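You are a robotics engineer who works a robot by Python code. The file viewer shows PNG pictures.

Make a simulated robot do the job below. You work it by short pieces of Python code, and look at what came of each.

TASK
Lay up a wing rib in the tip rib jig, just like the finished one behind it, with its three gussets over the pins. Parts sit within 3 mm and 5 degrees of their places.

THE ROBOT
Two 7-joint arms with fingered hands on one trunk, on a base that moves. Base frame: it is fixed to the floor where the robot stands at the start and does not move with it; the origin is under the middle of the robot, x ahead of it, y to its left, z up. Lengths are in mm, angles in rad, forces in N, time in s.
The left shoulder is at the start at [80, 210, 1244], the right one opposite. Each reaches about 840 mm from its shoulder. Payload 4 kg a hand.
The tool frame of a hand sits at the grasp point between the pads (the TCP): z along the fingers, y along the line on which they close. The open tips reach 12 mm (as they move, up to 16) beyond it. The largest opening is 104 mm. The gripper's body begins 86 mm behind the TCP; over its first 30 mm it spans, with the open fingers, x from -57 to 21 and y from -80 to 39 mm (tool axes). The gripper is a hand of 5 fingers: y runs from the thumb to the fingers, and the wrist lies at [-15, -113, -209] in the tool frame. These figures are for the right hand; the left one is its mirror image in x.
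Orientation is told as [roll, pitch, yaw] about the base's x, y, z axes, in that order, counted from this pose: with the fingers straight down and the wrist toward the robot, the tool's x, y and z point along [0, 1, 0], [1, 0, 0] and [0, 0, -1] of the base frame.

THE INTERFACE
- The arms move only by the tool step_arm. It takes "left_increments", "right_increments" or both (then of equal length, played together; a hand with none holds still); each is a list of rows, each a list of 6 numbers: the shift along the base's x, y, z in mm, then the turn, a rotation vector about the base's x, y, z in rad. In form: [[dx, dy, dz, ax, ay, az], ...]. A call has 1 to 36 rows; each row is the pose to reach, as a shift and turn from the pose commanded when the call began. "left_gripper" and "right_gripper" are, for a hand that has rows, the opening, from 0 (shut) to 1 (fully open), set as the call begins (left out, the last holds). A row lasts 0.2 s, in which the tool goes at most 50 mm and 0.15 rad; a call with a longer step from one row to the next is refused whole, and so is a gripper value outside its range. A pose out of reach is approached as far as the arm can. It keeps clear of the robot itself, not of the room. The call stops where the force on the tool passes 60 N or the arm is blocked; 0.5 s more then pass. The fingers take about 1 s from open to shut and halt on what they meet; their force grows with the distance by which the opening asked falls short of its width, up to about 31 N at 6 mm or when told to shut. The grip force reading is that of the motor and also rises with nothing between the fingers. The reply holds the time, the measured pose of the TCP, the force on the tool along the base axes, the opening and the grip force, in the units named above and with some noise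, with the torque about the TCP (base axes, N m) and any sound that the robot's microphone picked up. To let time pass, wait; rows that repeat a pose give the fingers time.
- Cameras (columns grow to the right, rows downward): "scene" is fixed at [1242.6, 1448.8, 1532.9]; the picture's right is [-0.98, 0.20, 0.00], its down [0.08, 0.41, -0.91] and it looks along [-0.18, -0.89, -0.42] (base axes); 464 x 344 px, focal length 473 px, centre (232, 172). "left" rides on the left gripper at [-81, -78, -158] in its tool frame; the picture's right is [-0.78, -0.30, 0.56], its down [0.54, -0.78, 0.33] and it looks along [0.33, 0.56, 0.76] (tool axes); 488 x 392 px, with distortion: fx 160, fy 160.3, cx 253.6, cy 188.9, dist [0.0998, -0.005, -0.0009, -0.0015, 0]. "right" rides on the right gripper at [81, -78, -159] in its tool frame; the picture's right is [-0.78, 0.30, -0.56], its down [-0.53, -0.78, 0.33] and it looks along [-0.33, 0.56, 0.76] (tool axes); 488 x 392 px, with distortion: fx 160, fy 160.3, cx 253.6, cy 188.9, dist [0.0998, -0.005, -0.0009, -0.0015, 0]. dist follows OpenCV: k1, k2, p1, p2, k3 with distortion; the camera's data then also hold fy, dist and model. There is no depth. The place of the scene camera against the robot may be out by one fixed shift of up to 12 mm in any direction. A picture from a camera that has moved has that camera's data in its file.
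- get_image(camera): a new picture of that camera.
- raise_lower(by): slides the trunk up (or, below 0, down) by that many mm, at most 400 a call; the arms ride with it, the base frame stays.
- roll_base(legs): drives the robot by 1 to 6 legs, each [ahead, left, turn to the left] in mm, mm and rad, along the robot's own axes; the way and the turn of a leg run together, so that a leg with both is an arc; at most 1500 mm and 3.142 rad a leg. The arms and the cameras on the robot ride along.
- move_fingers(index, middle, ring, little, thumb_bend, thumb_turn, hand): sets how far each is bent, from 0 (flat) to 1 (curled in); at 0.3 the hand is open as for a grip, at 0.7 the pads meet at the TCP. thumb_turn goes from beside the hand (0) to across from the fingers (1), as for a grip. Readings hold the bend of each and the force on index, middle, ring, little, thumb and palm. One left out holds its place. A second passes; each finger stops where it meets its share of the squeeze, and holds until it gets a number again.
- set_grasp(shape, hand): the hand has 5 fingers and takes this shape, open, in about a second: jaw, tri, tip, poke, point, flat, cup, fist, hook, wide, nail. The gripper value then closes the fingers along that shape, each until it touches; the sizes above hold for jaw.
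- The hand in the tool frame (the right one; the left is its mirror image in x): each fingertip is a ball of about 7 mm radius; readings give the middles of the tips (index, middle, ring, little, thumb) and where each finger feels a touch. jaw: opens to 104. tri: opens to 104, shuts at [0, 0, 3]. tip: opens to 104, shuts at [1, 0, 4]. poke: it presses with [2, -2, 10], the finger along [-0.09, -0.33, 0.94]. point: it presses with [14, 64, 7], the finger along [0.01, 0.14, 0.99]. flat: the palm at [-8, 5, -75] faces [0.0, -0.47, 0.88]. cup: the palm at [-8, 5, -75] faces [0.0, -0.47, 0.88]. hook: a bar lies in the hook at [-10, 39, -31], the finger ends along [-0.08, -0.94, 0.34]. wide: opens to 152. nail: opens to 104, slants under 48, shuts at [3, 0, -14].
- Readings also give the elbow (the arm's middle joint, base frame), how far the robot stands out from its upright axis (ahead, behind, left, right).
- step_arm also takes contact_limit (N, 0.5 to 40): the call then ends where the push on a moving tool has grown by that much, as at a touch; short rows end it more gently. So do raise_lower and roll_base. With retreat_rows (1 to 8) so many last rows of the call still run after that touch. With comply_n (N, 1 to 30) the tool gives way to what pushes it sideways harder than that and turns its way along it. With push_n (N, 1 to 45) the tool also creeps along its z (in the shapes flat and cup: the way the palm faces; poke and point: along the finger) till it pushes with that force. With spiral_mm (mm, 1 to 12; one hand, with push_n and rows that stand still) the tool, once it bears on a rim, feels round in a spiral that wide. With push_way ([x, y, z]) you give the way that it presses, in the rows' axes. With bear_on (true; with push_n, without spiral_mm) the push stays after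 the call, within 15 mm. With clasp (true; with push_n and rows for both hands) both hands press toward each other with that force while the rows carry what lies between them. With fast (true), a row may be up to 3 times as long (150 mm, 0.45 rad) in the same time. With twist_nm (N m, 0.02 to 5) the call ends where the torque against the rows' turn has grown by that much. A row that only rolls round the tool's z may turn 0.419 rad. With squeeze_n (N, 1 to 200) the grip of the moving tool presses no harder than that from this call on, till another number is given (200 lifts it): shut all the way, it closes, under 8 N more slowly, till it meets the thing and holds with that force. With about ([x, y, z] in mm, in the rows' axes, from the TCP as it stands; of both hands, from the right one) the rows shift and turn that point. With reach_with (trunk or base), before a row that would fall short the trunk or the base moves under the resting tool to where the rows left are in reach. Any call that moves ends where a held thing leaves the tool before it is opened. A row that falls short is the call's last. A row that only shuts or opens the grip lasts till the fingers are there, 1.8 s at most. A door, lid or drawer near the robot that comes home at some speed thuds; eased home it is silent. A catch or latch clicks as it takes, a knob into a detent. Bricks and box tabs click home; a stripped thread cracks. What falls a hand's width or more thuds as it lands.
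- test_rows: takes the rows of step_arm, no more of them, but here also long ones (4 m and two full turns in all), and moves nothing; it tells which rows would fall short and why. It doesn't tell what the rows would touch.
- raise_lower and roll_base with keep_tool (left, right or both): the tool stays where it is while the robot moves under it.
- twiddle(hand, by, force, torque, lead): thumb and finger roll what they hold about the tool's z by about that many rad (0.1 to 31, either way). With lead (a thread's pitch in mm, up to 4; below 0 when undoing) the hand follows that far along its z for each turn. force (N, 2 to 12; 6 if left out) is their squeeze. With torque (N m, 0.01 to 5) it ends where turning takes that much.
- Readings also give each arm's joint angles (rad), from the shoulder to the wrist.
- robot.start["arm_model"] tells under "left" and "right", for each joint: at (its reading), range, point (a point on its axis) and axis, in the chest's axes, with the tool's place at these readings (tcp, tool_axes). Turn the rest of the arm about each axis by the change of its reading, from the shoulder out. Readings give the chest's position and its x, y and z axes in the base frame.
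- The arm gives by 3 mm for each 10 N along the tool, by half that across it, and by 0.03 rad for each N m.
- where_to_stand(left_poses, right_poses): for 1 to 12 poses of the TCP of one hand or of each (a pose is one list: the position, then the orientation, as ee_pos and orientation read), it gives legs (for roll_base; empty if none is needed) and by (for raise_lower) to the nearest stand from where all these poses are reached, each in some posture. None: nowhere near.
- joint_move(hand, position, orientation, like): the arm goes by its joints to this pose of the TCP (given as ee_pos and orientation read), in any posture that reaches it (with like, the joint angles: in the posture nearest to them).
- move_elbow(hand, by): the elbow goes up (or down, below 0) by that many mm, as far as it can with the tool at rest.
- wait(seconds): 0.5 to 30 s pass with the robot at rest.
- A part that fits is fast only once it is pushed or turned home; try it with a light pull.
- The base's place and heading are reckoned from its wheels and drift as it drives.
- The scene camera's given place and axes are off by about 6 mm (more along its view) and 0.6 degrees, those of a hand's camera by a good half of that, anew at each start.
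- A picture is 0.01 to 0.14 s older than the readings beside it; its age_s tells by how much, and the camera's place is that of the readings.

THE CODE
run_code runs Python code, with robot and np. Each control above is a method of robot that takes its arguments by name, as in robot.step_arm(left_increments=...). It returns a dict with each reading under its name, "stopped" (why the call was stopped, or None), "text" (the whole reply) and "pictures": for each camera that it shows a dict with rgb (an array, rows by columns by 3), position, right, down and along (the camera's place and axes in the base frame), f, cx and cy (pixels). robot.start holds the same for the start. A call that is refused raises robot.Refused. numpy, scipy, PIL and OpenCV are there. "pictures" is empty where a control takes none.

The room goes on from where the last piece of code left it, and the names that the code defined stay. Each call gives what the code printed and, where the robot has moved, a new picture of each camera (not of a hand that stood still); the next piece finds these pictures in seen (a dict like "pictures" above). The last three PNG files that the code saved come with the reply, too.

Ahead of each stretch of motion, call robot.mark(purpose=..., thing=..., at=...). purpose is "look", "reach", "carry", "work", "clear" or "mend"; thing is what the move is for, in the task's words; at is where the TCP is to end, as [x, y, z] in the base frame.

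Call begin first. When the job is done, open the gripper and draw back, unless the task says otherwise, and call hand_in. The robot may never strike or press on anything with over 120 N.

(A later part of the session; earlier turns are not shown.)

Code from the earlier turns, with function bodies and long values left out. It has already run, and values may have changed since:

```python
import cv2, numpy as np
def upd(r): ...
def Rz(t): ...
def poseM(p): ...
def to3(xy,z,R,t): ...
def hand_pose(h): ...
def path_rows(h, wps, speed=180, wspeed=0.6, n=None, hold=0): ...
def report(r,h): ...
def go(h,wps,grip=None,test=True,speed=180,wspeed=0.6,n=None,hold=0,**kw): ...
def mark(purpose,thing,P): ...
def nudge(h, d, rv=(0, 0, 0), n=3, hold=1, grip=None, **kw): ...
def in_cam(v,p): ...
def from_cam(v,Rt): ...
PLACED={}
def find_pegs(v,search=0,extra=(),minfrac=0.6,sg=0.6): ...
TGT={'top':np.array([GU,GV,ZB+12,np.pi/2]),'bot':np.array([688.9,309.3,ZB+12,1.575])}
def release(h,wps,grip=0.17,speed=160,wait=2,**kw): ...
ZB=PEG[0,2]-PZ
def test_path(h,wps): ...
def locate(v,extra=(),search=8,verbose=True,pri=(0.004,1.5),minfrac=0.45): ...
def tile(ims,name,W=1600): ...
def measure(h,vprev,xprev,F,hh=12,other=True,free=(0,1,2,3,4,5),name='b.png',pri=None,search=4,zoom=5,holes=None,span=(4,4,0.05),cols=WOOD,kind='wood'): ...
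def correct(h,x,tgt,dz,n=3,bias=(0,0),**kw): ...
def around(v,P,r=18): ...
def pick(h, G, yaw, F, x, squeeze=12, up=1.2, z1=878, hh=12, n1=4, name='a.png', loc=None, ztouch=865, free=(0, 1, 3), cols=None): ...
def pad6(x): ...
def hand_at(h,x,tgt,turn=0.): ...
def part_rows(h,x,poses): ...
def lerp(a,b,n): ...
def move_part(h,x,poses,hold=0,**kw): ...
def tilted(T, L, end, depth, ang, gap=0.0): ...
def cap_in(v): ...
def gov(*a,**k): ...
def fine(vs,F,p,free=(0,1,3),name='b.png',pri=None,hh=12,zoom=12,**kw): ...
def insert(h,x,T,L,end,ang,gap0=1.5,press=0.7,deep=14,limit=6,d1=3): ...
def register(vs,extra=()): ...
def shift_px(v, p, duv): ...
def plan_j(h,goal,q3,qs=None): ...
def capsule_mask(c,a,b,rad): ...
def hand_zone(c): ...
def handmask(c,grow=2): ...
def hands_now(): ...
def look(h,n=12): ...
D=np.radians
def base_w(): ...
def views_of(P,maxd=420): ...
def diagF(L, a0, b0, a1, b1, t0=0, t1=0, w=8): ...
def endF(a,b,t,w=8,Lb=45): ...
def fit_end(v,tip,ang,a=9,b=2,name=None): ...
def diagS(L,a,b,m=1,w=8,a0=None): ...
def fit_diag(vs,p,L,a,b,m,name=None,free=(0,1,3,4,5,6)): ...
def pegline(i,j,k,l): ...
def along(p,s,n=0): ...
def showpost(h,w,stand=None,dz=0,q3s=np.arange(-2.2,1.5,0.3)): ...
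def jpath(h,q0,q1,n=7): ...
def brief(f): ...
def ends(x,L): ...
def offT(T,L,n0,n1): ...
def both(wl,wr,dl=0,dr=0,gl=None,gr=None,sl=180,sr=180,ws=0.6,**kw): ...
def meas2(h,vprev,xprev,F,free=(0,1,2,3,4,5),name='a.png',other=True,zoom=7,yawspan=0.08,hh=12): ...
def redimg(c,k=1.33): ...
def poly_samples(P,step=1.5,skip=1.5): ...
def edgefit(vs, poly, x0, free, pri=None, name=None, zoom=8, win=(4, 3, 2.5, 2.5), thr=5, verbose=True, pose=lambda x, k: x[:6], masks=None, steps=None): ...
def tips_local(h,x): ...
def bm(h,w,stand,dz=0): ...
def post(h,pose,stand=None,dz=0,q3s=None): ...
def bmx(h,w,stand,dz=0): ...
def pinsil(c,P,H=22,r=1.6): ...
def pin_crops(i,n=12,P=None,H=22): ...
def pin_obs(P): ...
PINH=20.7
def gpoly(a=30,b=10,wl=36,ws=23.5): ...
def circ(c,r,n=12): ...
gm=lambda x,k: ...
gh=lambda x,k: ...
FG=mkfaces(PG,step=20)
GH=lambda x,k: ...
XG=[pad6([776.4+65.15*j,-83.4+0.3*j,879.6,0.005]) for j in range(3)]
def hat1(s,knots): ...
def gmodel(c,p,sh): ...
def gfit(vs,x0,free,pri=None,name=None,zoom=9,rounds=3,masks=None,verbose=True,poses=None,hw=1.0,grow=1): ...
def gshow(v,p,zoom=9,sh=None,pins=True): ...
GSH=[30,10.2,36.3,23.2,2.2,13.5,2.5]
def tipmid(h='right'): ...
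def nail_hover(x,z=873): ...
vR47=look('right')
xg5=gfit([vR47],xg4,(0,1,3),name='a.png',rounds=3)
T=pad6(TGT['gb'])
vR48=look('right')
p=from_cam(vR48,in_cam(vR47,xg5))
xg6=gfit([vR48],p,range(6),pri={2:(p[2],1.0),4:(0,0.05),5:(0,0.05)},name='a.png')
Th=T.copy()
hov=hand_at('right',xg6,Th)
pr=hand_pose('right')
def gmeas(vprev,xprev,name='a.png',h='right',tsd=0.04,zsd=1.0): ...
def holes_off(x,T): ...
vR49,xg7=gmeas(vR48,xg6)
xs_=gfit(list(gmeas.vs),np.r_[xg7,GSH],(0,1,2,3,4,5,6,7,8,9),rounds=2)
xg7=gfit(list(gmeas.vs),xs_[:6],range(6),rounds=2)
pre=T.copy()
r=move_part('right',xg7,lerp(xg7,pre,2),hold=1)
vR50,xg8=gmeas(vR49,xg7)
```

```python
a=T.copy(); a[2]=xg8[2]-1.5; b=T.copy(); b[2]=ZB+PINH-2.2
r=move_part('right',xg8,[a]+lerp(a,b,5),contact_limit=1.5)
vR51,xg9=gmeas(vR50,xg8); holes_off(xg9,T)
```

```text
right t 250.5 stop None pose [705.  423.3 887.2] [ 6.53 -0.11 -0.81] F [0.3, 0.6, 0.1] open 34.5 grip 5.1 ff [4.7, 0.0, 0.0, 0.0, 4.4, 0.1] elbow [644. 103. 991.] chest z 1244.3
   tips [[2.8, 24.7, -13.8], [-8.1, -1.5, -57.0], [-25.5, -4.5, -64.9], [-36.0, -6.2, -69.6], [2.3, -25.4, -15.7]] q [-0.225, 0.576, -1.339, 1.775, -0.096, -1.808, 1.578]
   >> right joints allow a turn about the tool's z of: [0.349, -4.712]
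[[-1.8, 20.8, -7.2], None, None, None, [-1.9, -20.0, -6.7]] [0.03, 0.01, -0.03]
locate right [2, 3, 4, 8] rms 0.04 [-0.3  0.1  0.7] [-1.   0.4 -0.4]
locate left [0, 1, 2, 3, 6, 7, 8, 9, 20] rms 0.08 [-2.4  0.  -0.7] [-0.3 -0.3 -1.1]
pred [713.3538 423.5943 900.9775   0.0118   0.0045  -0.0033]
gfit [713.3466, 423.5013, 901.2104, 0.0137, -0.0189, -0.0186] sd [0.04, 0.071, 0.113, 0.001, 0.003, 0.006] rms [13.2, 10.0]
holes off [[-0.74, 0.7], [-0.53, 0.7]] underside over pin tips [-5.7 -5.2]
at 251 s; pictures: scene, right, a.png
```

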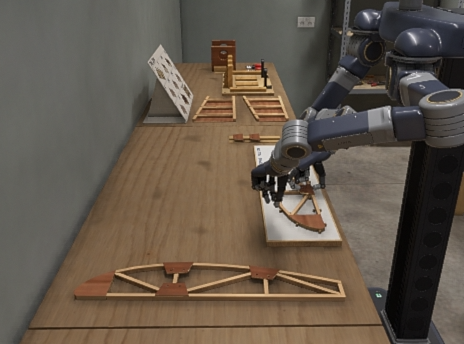

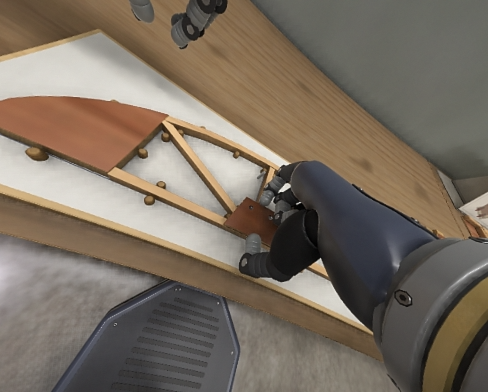

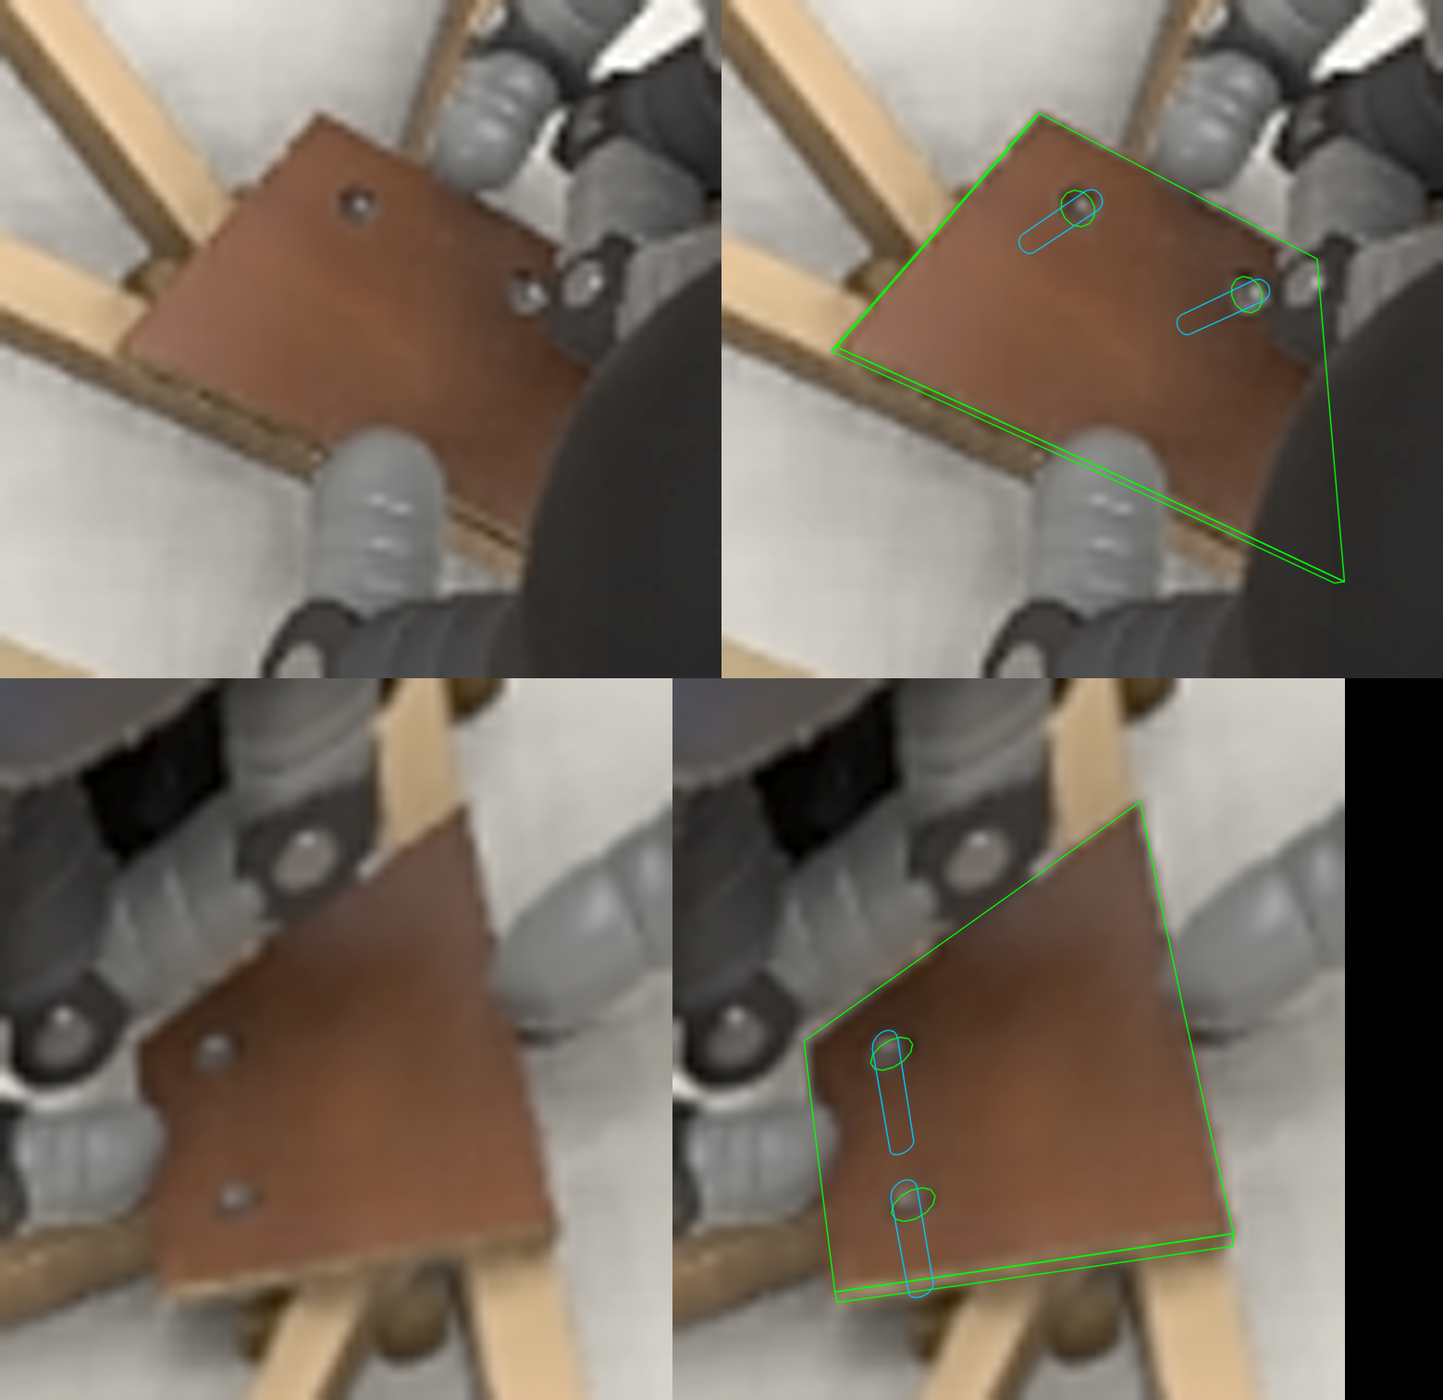

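```python
b=T.copy(); b[2]+=0.6; x_=xg9.copy(); x_[4:]=0
r=move_part('right',x_,lerp(x_,b,3),contact_limit=1.5)
pr=hand_pose('right'); mark('clear','first gusset',[pr[0],pr[1],912])
r=release('right',[[pr[0],pr[1],912,*pr[3:]]],grip=0.45,speed=110,wait=3)
vR52=look('right'); vL51=look('left')
for k in (vR52,vL51): locate(k,[(FG,4,T)],search=3)
xgbF=gfit([vR52,vL51],T,range(6),name='a.png',zoom=12); print(xgbF-T); holes_off(xgbF,T)
```

```text
right t 251.6 stop None pose [704.3 423.8 885.3] [ 6.36 -0.11 -1.32] F [-0.8, -0.1, 0.0] open 34.3 grip 4.9 ff [4.6, 0.0, 0.0, 0.0, 4.5, 0.1] elbow [642. 100. 989.] chest z 1244.3
   tips [[2.8, 24.7, -13.8], [-8.1, -1.5, -57.0], [-25.5, -4.5, -64.9], [-36.0, -6.2, -69.6], [2.3, -25.4, -15.7]] q [-0.227, 0.571, -1.339, 1.766, -0.099, -1.806, 1.585]
   >> right joints allow a turn about the tool's z of: [0.349, -4.712]
[[-2.4, 18.9, -7.9], None, None, None, [-1.9, -19.4, -6.4]] [-0.02, 0.0, -0.02]
right t 253.7 stop None pose [704.6 421.8 913.9] [ 6.36 -0.11 -1.32] F [0.5, 1.1, 0.1] open 46.0 grip 0.0 ff [0.0, 0.1, 0.1, 0.1, 0.0, 0.1] elbow [657. 110. 998.] chest z 1244.3
   tips [[1.3, 29.7, -14.5], [-8.0, -3.8, -47.6], [-25.0, -7.4, -55.3], [-35.5, -9.6, -61.7], [1.1, -31.3, -14.8]] q [-0.269, 0.618, -1.276, 1.817, -0.063, -1.89, 1.557]
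   >> right joints allow a turn about the tool's z of: [0.175, -4.712]
locate right [2, 3, 4, 8] rms 0.08 [-0.8 -1.8 -0.6] [-0.7  1.7 -0.4]
locate left [0, 1, 2, 3, 6, 7, 8, 9, 20] rms 0.08 [-2.5 -0.  -0.7] [-0.3 -0.3 -1.1]
gfit [713.2216, 423.2158, 898.4447, 0.0055, -0.0141, -0.0198] sd [0.032, 0.068, 0.089, 0.001, 0.002, 0.004] rms [12.3, 7.5]
[-0.7984  0.4558  0.7049 -0.0002 -0.0141 -0.0198]
holes off [[-0.75, 0.42], [-0.76, 0.43]] underside over pin tips [-8.4 -8. ]
at 254 s; pictures: scene, right, a.png
```

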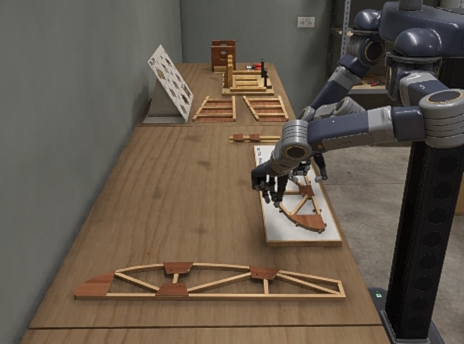

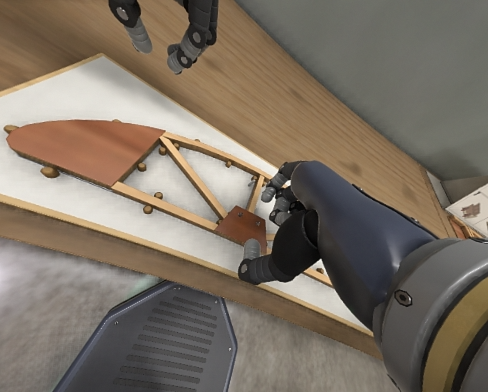

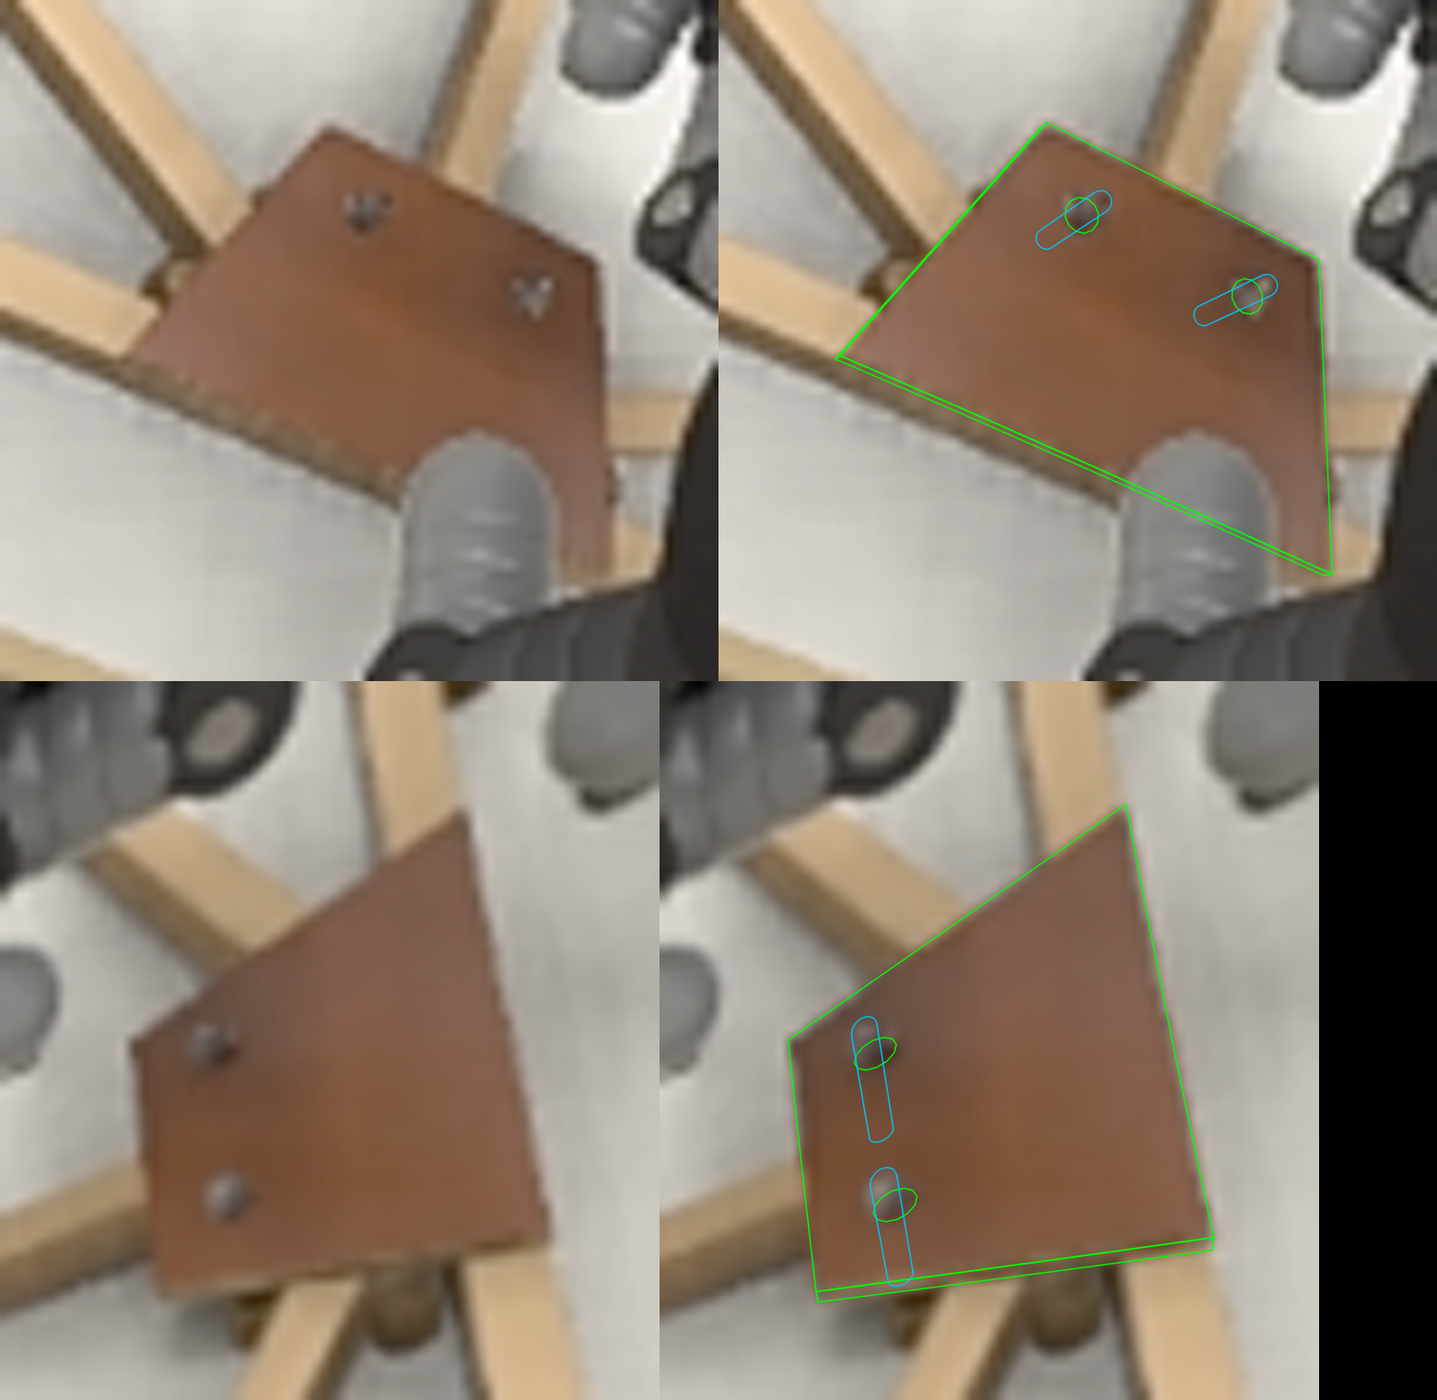

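```python
PLACED['gb']=(FG,2.2,TGT['gb'])
XG[1]=pad6([841.3,-83.4,879.4,0.009]); XG[2]=pad6([906.3,-83.2,879.4,0.009])
def nail_hover(x,z=872):
    g=along(x,-9.9-1.0,1.5); return np.array([*g,z,0,0,x[3]])
hv=nail_hover(XG[1]); pr=hand_pose('right')
mark('reach','second gusset',[hv[0],hv[1],866])
r=go('right',[[pr[0]+15,pr[1]-50,930,0.05,0,0],[hv[0]-6,hv[1]+25,908,0,0,hv[5]],hv],speed=200)
vR53=look('right'); xh=gfit([vR53],XG[1],(0,1,3),name='a.png',rounds=3); print(hand_pose('right')-nail_hover(xh))
```

```text
right t 258.8 stop None pose [831.9 -80.4 869.1] [ 0.29 -0.11  0.17] F [-0.4, -0.9, 1.0] open 46.0 grip 0.1 ff [0.1, 0.1, 0.0, 0.1, 0.0, 0.0] elbow [ 434. -181. 1110.] chest z 1244.0
   tips [[1.3, 29.7, -14.5], [-8.0, -3.8, -47.6], [-25.0, -7.4, -55.3], [-35.5, -9.6, -61.7], [1.1, -31.3, -14.8]] q [1.689, 1.1, -1.852, 1.789, 0.881, -0.794, 0.278]
   >> right joints allow a turn about the tool's z of: [1.745, -3.142]
gfit [840.8878, -82.9371, 879.4, 0.0095, 0.0, 0.0] sd [0.104, 0.144, 0.005] rms [6.5]
[ 1.9283  1.1588 -2.9     0.005  -0.002  -0.0066]
at 259 s; pictures: scene, right, a.png
```

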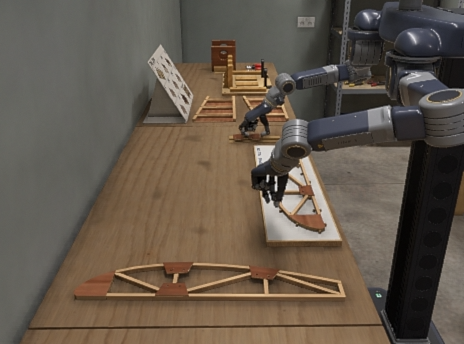

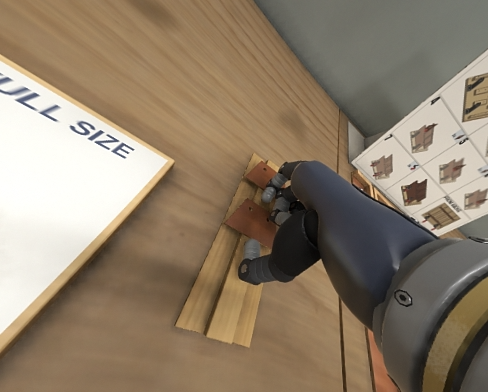

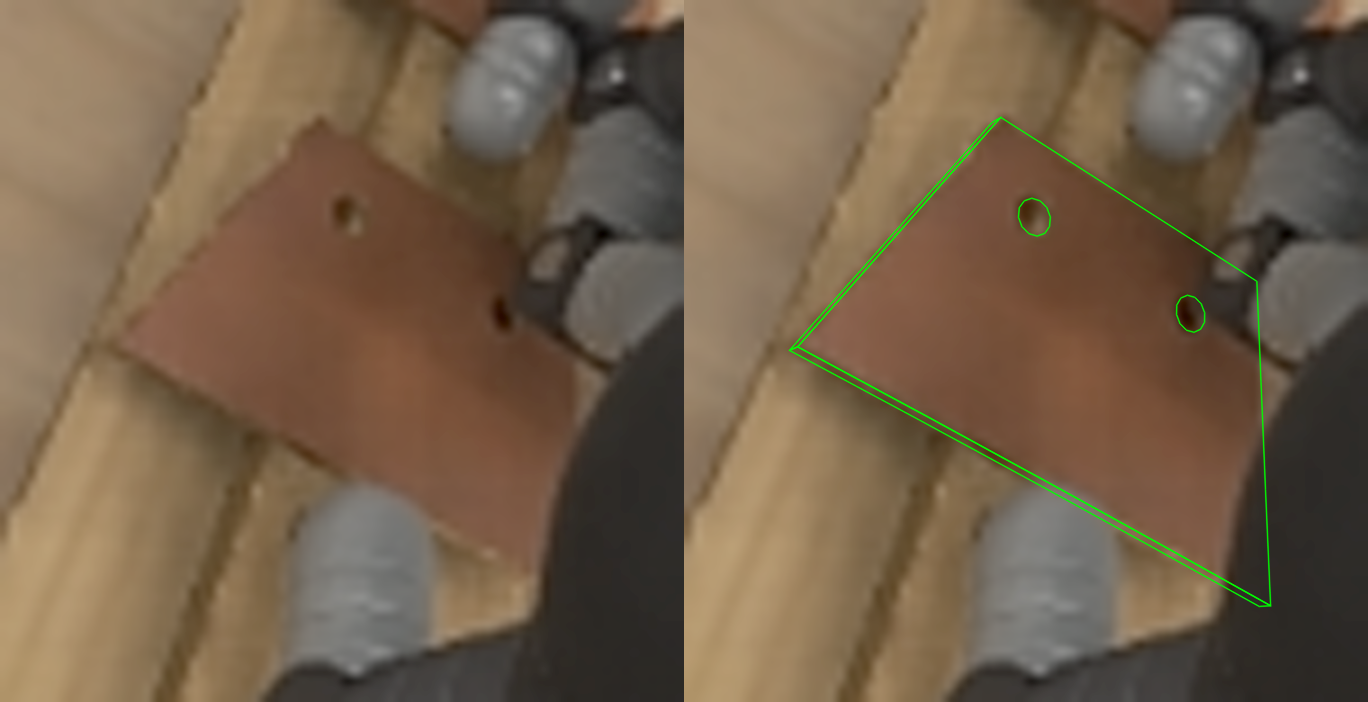

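```python
def nail_take(v,x):
    p=from_cam(v,in_cam(vR47,xg5)); d=along(x,-10)-along(p,-10); print('shift',np.round(d,1),'height',round(p[2]-x[2],1))
    assert np.abs(d).max()<4
    r=nudge('right',[d[0],d[1],-max(0,p[2]-x[2]-2.0)],rv=(0,0,0),n=1,hold=4,push_n=3); print(r.get('right_touch'))
    if r['right_wrist_force'][2]<1.5:
        r=upd(robot.step_arm(right_increments=[[0]*6]*3,push_n=3)); report(r,'right'); print(r.get('right_touch'))
    v2=look('right'); x2=gfit([v2],x,(0,1,3),name='b.png',rounds=2); p=from_cam(v2,in_cam(vR47,xg5)); d=along(x2,-10)-along(p,-10); print('left over',np.round(d,1),round(p[2]-x2[2],1))
    if r['right_wrist_force'][2]<1.5 or np.abs(d[0])>2.8: print('CHECK'); return v2,x2
    r=upd(robot.step_arm(right_increments=[[0]*6]*5,right_gripper=0,squeeze_n=5,push_n=3)); report(r,'right'); print(r.get('right_touch'))
    v3=look('right'); return v3,gfit([v3],x2,(0,1,3),name='a.png',rounds=3)
vR54,xh2=nail_take(vR53,xh)
```

```text
shift [-0.  -0.9] height 4.7
right t 260.1 stop None pose [832.2 -81.3 864.6] [ 0.29 -0.23  0.17] F [-0.2, -0.4, 4.3] open 46.1 grip 0.0 ff [1.0, 0.1, 0.1, 0.0, 3.2, 0.0] elbow [ 432. -178. 1109.] chest z 1244.1
   tips [[1.3, 29.7, -14.5], [-8.0, -3.8, -47.6], [-25.0, -7.4, -55.3], [-35.5, -9.6, -61.7], [1.1, -31.3, -14.8]] q [1.689, 1.089, -1.859, 1.775, 0.874, -0.784, 0.272]
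   >> right joints allow a turn about the tool's z of: [1.745, -3.142]
[[4.2, 26.7, -7.2], None, None, None, [-1.5, -26.3, -6.4]]
gfit [841.3898, -83.7652, 879.4, 0.0105, 0.0, 0.0] sd [0.098, 0.145, 0.005] rms [5.6]
left over [-0.2 -0.6] -0.3
right t 261.6 stop None pose [832.2 -81.4 864.3] [ 0.29 -0.23  0.17] F [0.4, 0.6, 2.3] open 34.3 grip 4.7 ff [6.3, 0.1, 0.0, 0.0, 5.7, 0.0] elbow [ 432. -178. 1109.] chest z 1244.0
   tips [[1.9, 24.3, -13.2], [-7.6, -3.5, -52.6], [-24.8, -7.3, -60.3], [-36.2, -7.9, -67.6], [2.3, -25.8, -15.1]] q [1.689, 1.089, -1.859, 1.775, 0.876, -0.782, 0.271]
   >> right joints allow a turn about the tool's z of: [1.745, -3.142]
[[-0.3, 18.9, -8.7], None, None, None, [-1.6, -20.2, -8.0]]
gfit [840.6695, -84.3799, 879.4, 0.0082, 0.0, 0.0] sd [0.117, 0.13, 0.005] rms [5.4]
at 262 s; pictures: scene, right, b.png, a.png
```

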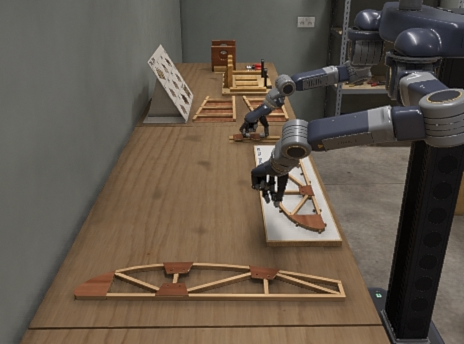

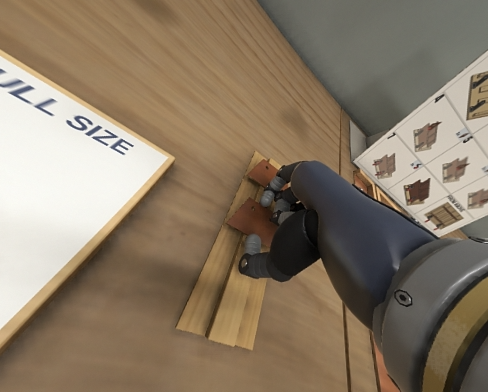

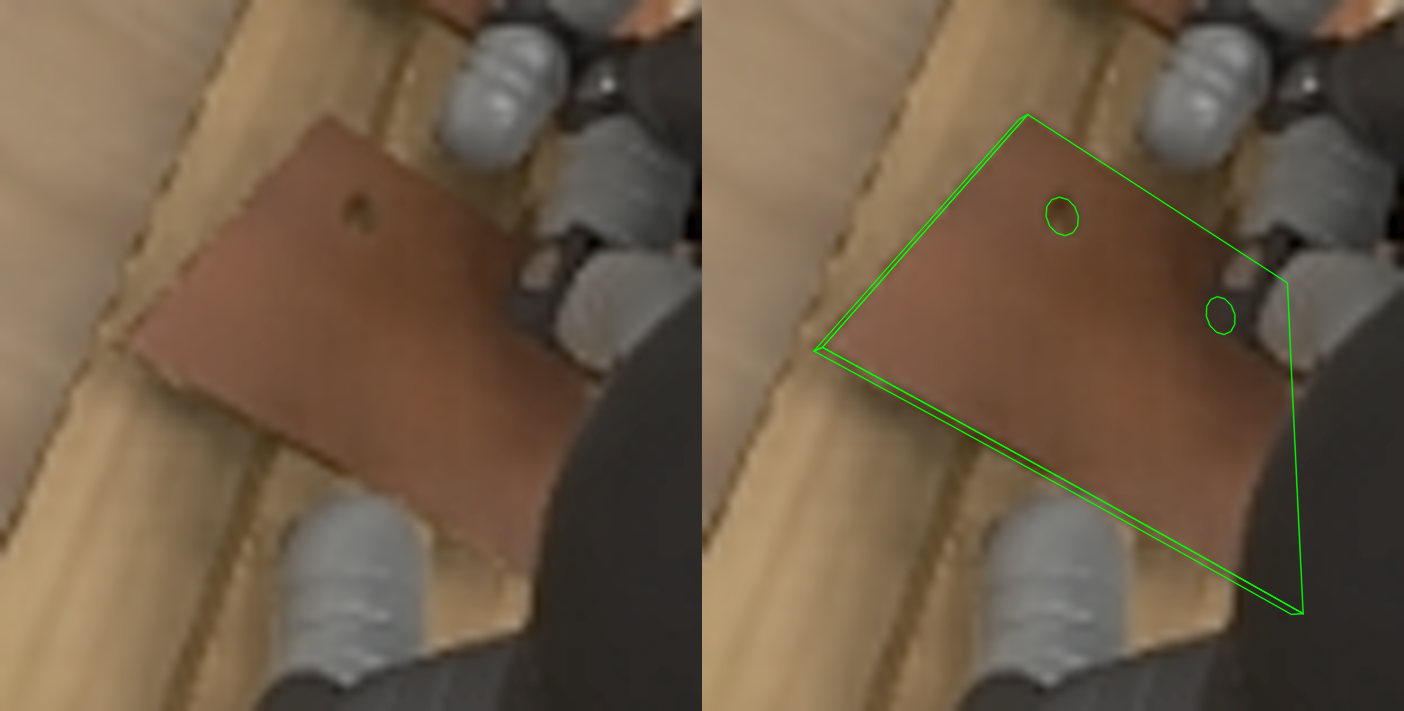

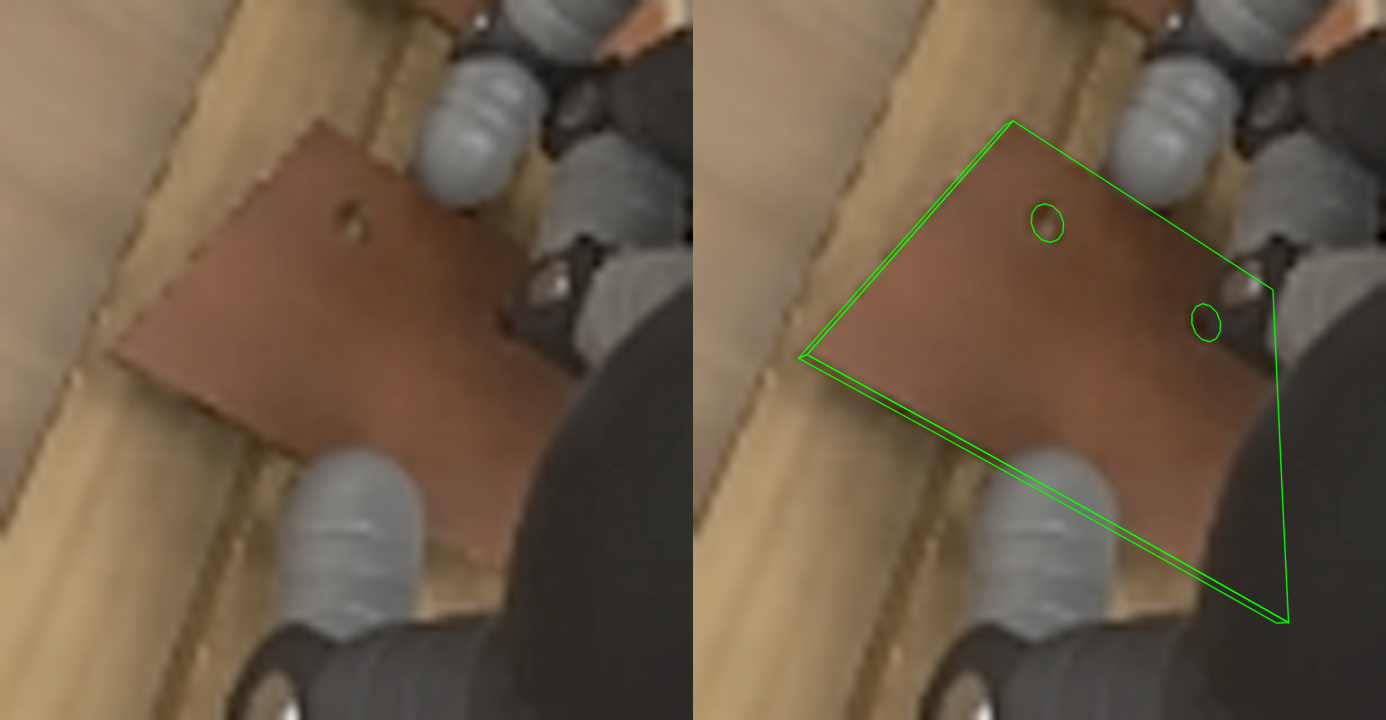

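```python
T=pad6(TGT['gt'])
mark('carry','second gusset',hand_at('right',xh2,T,turn=np.pi))
r=upd(robot.step_arm(right_increments=[[0,0,z,0,0,0] for z in (4,12,20,28,34)])); report(r,'right'); print(r.get('right_touch'))
vR55=look('right'); p=from_cam(vR55,in_cam(vR54,xh2)); print(p)
xh3=gfit([vR55],p,range(6),pri={2:(p[2]+0.3,0.7),4:(-0.05,0.05),5:(0,0.03)},name='a.png')
Th=T.copy(); Th[2]=913.0; hov=hand_at('right',xh3,Th,turn=np.pi); pr=hand_pose('right'); print(hov)
wps=[[pr[0]+12,pr[1]+70,935,0,0,D(32)],[835,230,945,0,0,D(120)],[hov[0]+6,hov[1]-25,922,*hov[3:5],hov[5]-0.06],hov]
print(test_path('right',wps+[hand_at('right',xh3,T,turn=np.pi)])); print(len(path_rows('right',wps,170,0.7)[0]))
showpost('right',hov,q3s=[-2,-1.7,-1.4,-1.1])
```

```text
right t 263.0 stop None pose [831.4 -82.7 897.8] [ 0.29 -0.11  0.17] F [-0.3, -0.8, 0.9] open 33.5 grip 4.9 ff [5.5, 0.0, 0.1, 0.0, 4.7, 0.1] elbow [ 435. -187. 1124.] chest z 1244.0
   tips [[1.9, 24.3, -13.2], [-8.0, -2.0, -57.1], [-25.1, -5.8, -63.5], [-36.4, -5.7, -68.3], [2.3, -25.8, -15.1]] q [1.688, 1.147, -1.796, 1.836, 0.937, -0.85, 0.281]
   >> right joints allow a turn about the tool's z of: [1.571, -3.142]
[[-2.1, 18.9, -8.0], None, None, None, [-1.9, -21.4, -7.2]]
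[840.5464 -83.9755 913.1462   0.0082   0.0009  -0.0002]
gfit [840.2638, -82.9706, 913.3584, 0.0027, -0.1458, 0.0064] sd [0.325, 0.361, 0.593, 0.007, 0.017, 0.014] rms [7.1]
[780.2623 419.7564 897.5921   0.1508  -0.0083   3.1889]
every row is in reach
37
   [-0.55  1.4  -2.    0.41  2.32 -1.78 -2.23] 0.23 [ 741.  233. 1202.]
   [-0.53  1.34 -1.7   0.41  2.03 -1.83 -2.19] 0.18 [ 741.  224. 1179.]
   [-0.54  1.28 -1.4   0.41  1.73 -1.89 -2.17] 0.12 [ 735.  222. 1155.]
   [-0.56  1.22 -1.1   0.41  1.44 -1.95 -2.17] 0.06 [ 725.  225. 1134.]
at 263 s; pictures: scene, right, a.png
```

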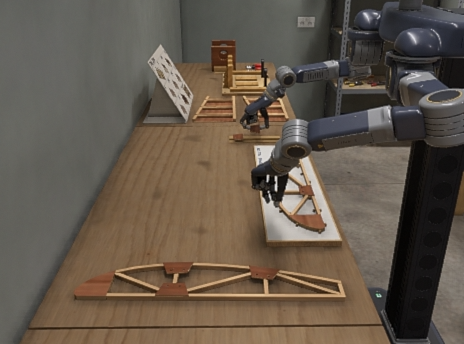

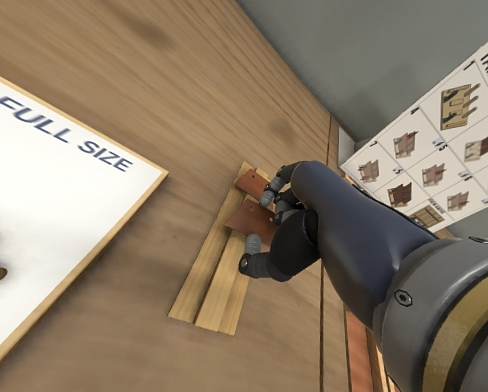

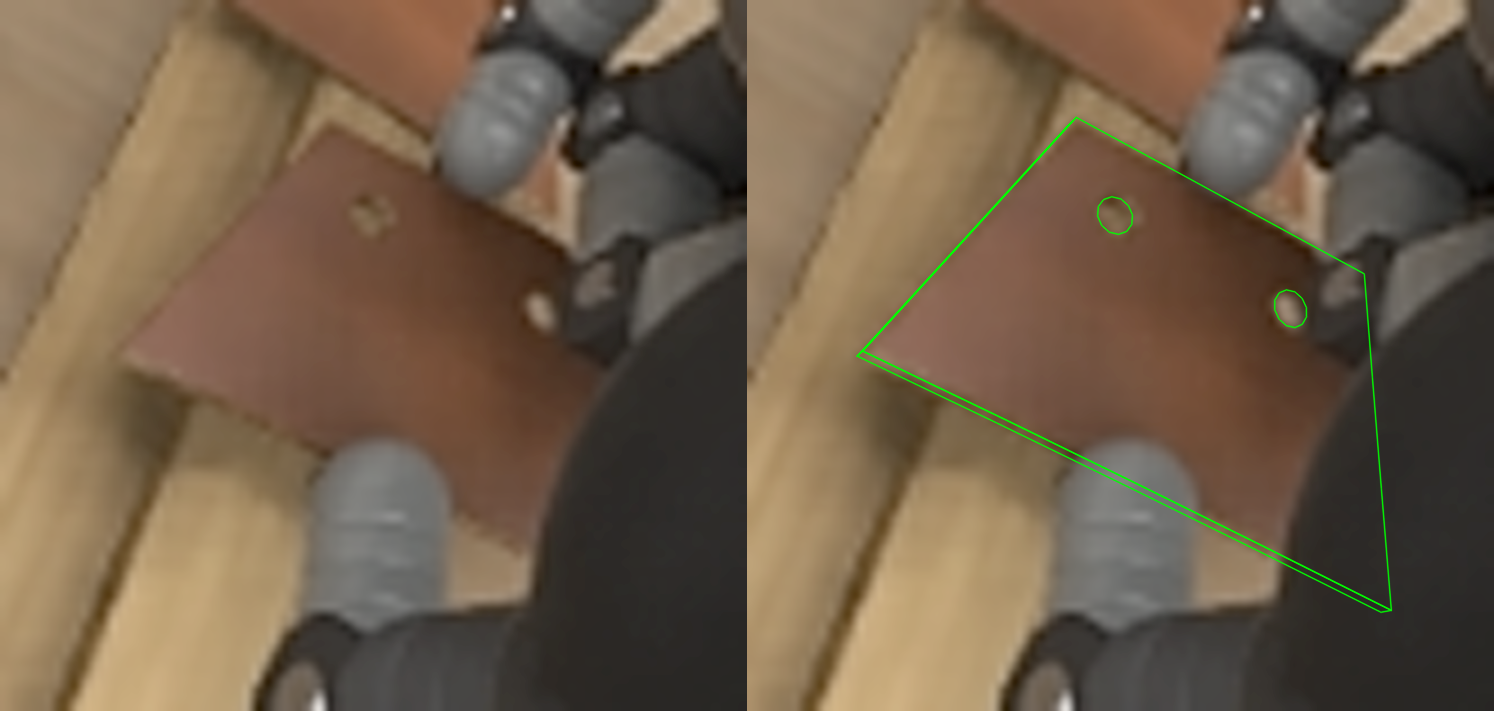

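```python
wps=[[pr[0]+10,pr[1]+70,935,0.02,0,D(36)],[835,230,945,0.07,0,D(112)],[hov[0]+7,hov[1]-28,922,*hov[3:5],hov[5]-0.2],hov]
print(len(path_rows('right',wps,230,0.72)[0]))
r=go('right',wps,speed=230,wspeed=0.72); print(r.get('right_touch'))
vR56,xh4=gmeas(vR55,xh3); holes_off(xh4,T)
```

```text
33
right t 270.8 stop None pose [779.  421.9 897.7] [  8.37  -0.46 182.65] F [-0.1, -0.2, 0.2] open 33.5 grip 5.4 ff [5.5, 0.0, 0.0, 0.1, 5.0, 0.1] elbow [ 745.  215. 1168.] chest z 1244.7
   tips [[1.9, 24.3, -13.2], [-8.0, -2.0, -57.1], [-25.2, -5.4, -62.8], [-36.7, -5.7, -69.9], [0.4, -25.9, -14.1]] q [-0.524, 1.312, -1.559, 0.435, 1.894, -1.843, -2.164]
   >> right joints allow a turn about the tool's z of: [4.887, -0.349]
[[-1.6, 19.6, -8.0], None, None, None, [-2.8, -20.3, -5.9]]
locate right [6, 18, 22, 28] rms 0.02 [-1.8  0.7  0.5] [ 1.1  2.8 -0.9]
locate left [0, 1, 2, 3, 6, 7, 8, 9, 20, 21] rms 0.06 [-2.7  0.1  1.7] [-0.6  0.1 -0.3]
pred [770.2753 425.7834 912.4588  -3.0933  -0.0044  -0.0014]
gfit [769.8324, 426.3528, 911.258, -3.071, -0.0488, 0.0] sd [0.133, 0.087, 0.244, 0.004, 0.01, 0.008] rms [9.8, 6.6]
holes off [[-1.29, 4.61], [-1.9, 4.55]] underside over pin tips [4.  5.3]
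at 271 s; pictures: scene, right, a.png
```

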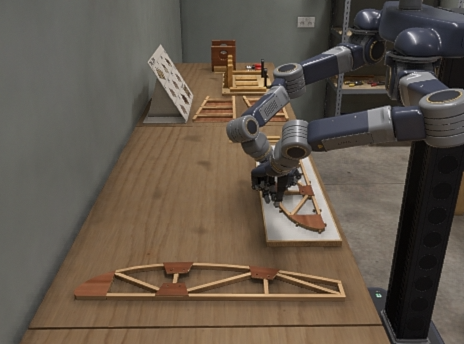

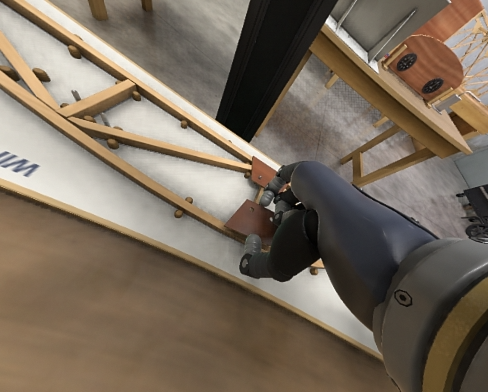

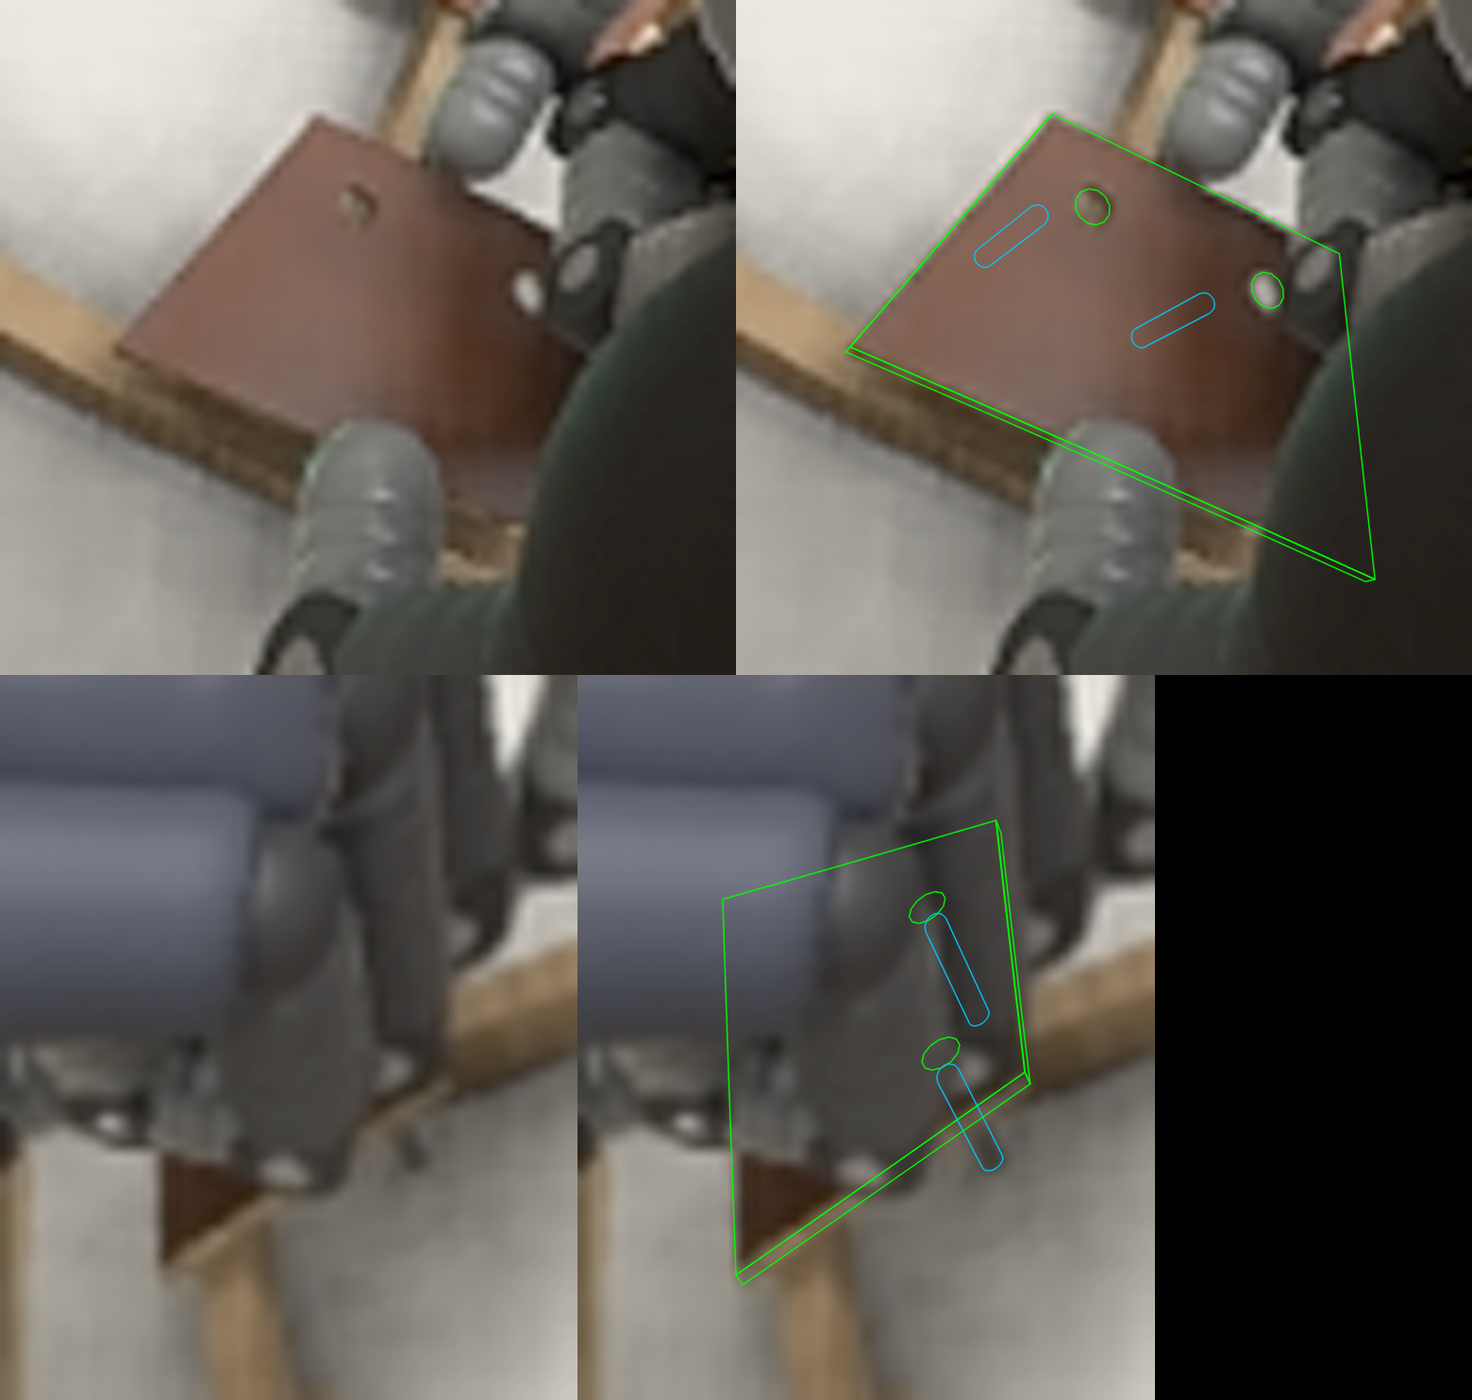

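```python
v,w=gmeas.vs
gov(v,list(PLACED.values()),(0,40,340,300),2,name='c.png')
tile([gov(v,[],(100,90,330,290),3)],'a.png')
for k in (v,w): print(sorted(find_pegs(k,0,[(FG,4,xh4)],minfrac=0.25)))
tile([gov(w,[(FG,2.2,xh4)],around(w,(775,440,900),45),8)],'b.png')
```

```text
[6, 16, 18, 19, 21, 22, 23, 26, 28, 32]
[0, 1, 2, 3, 4, 6, 7, 8, 9, 10, 20, 21, 26]
at 271 s; pictures: c.png, a.png, b.png
```

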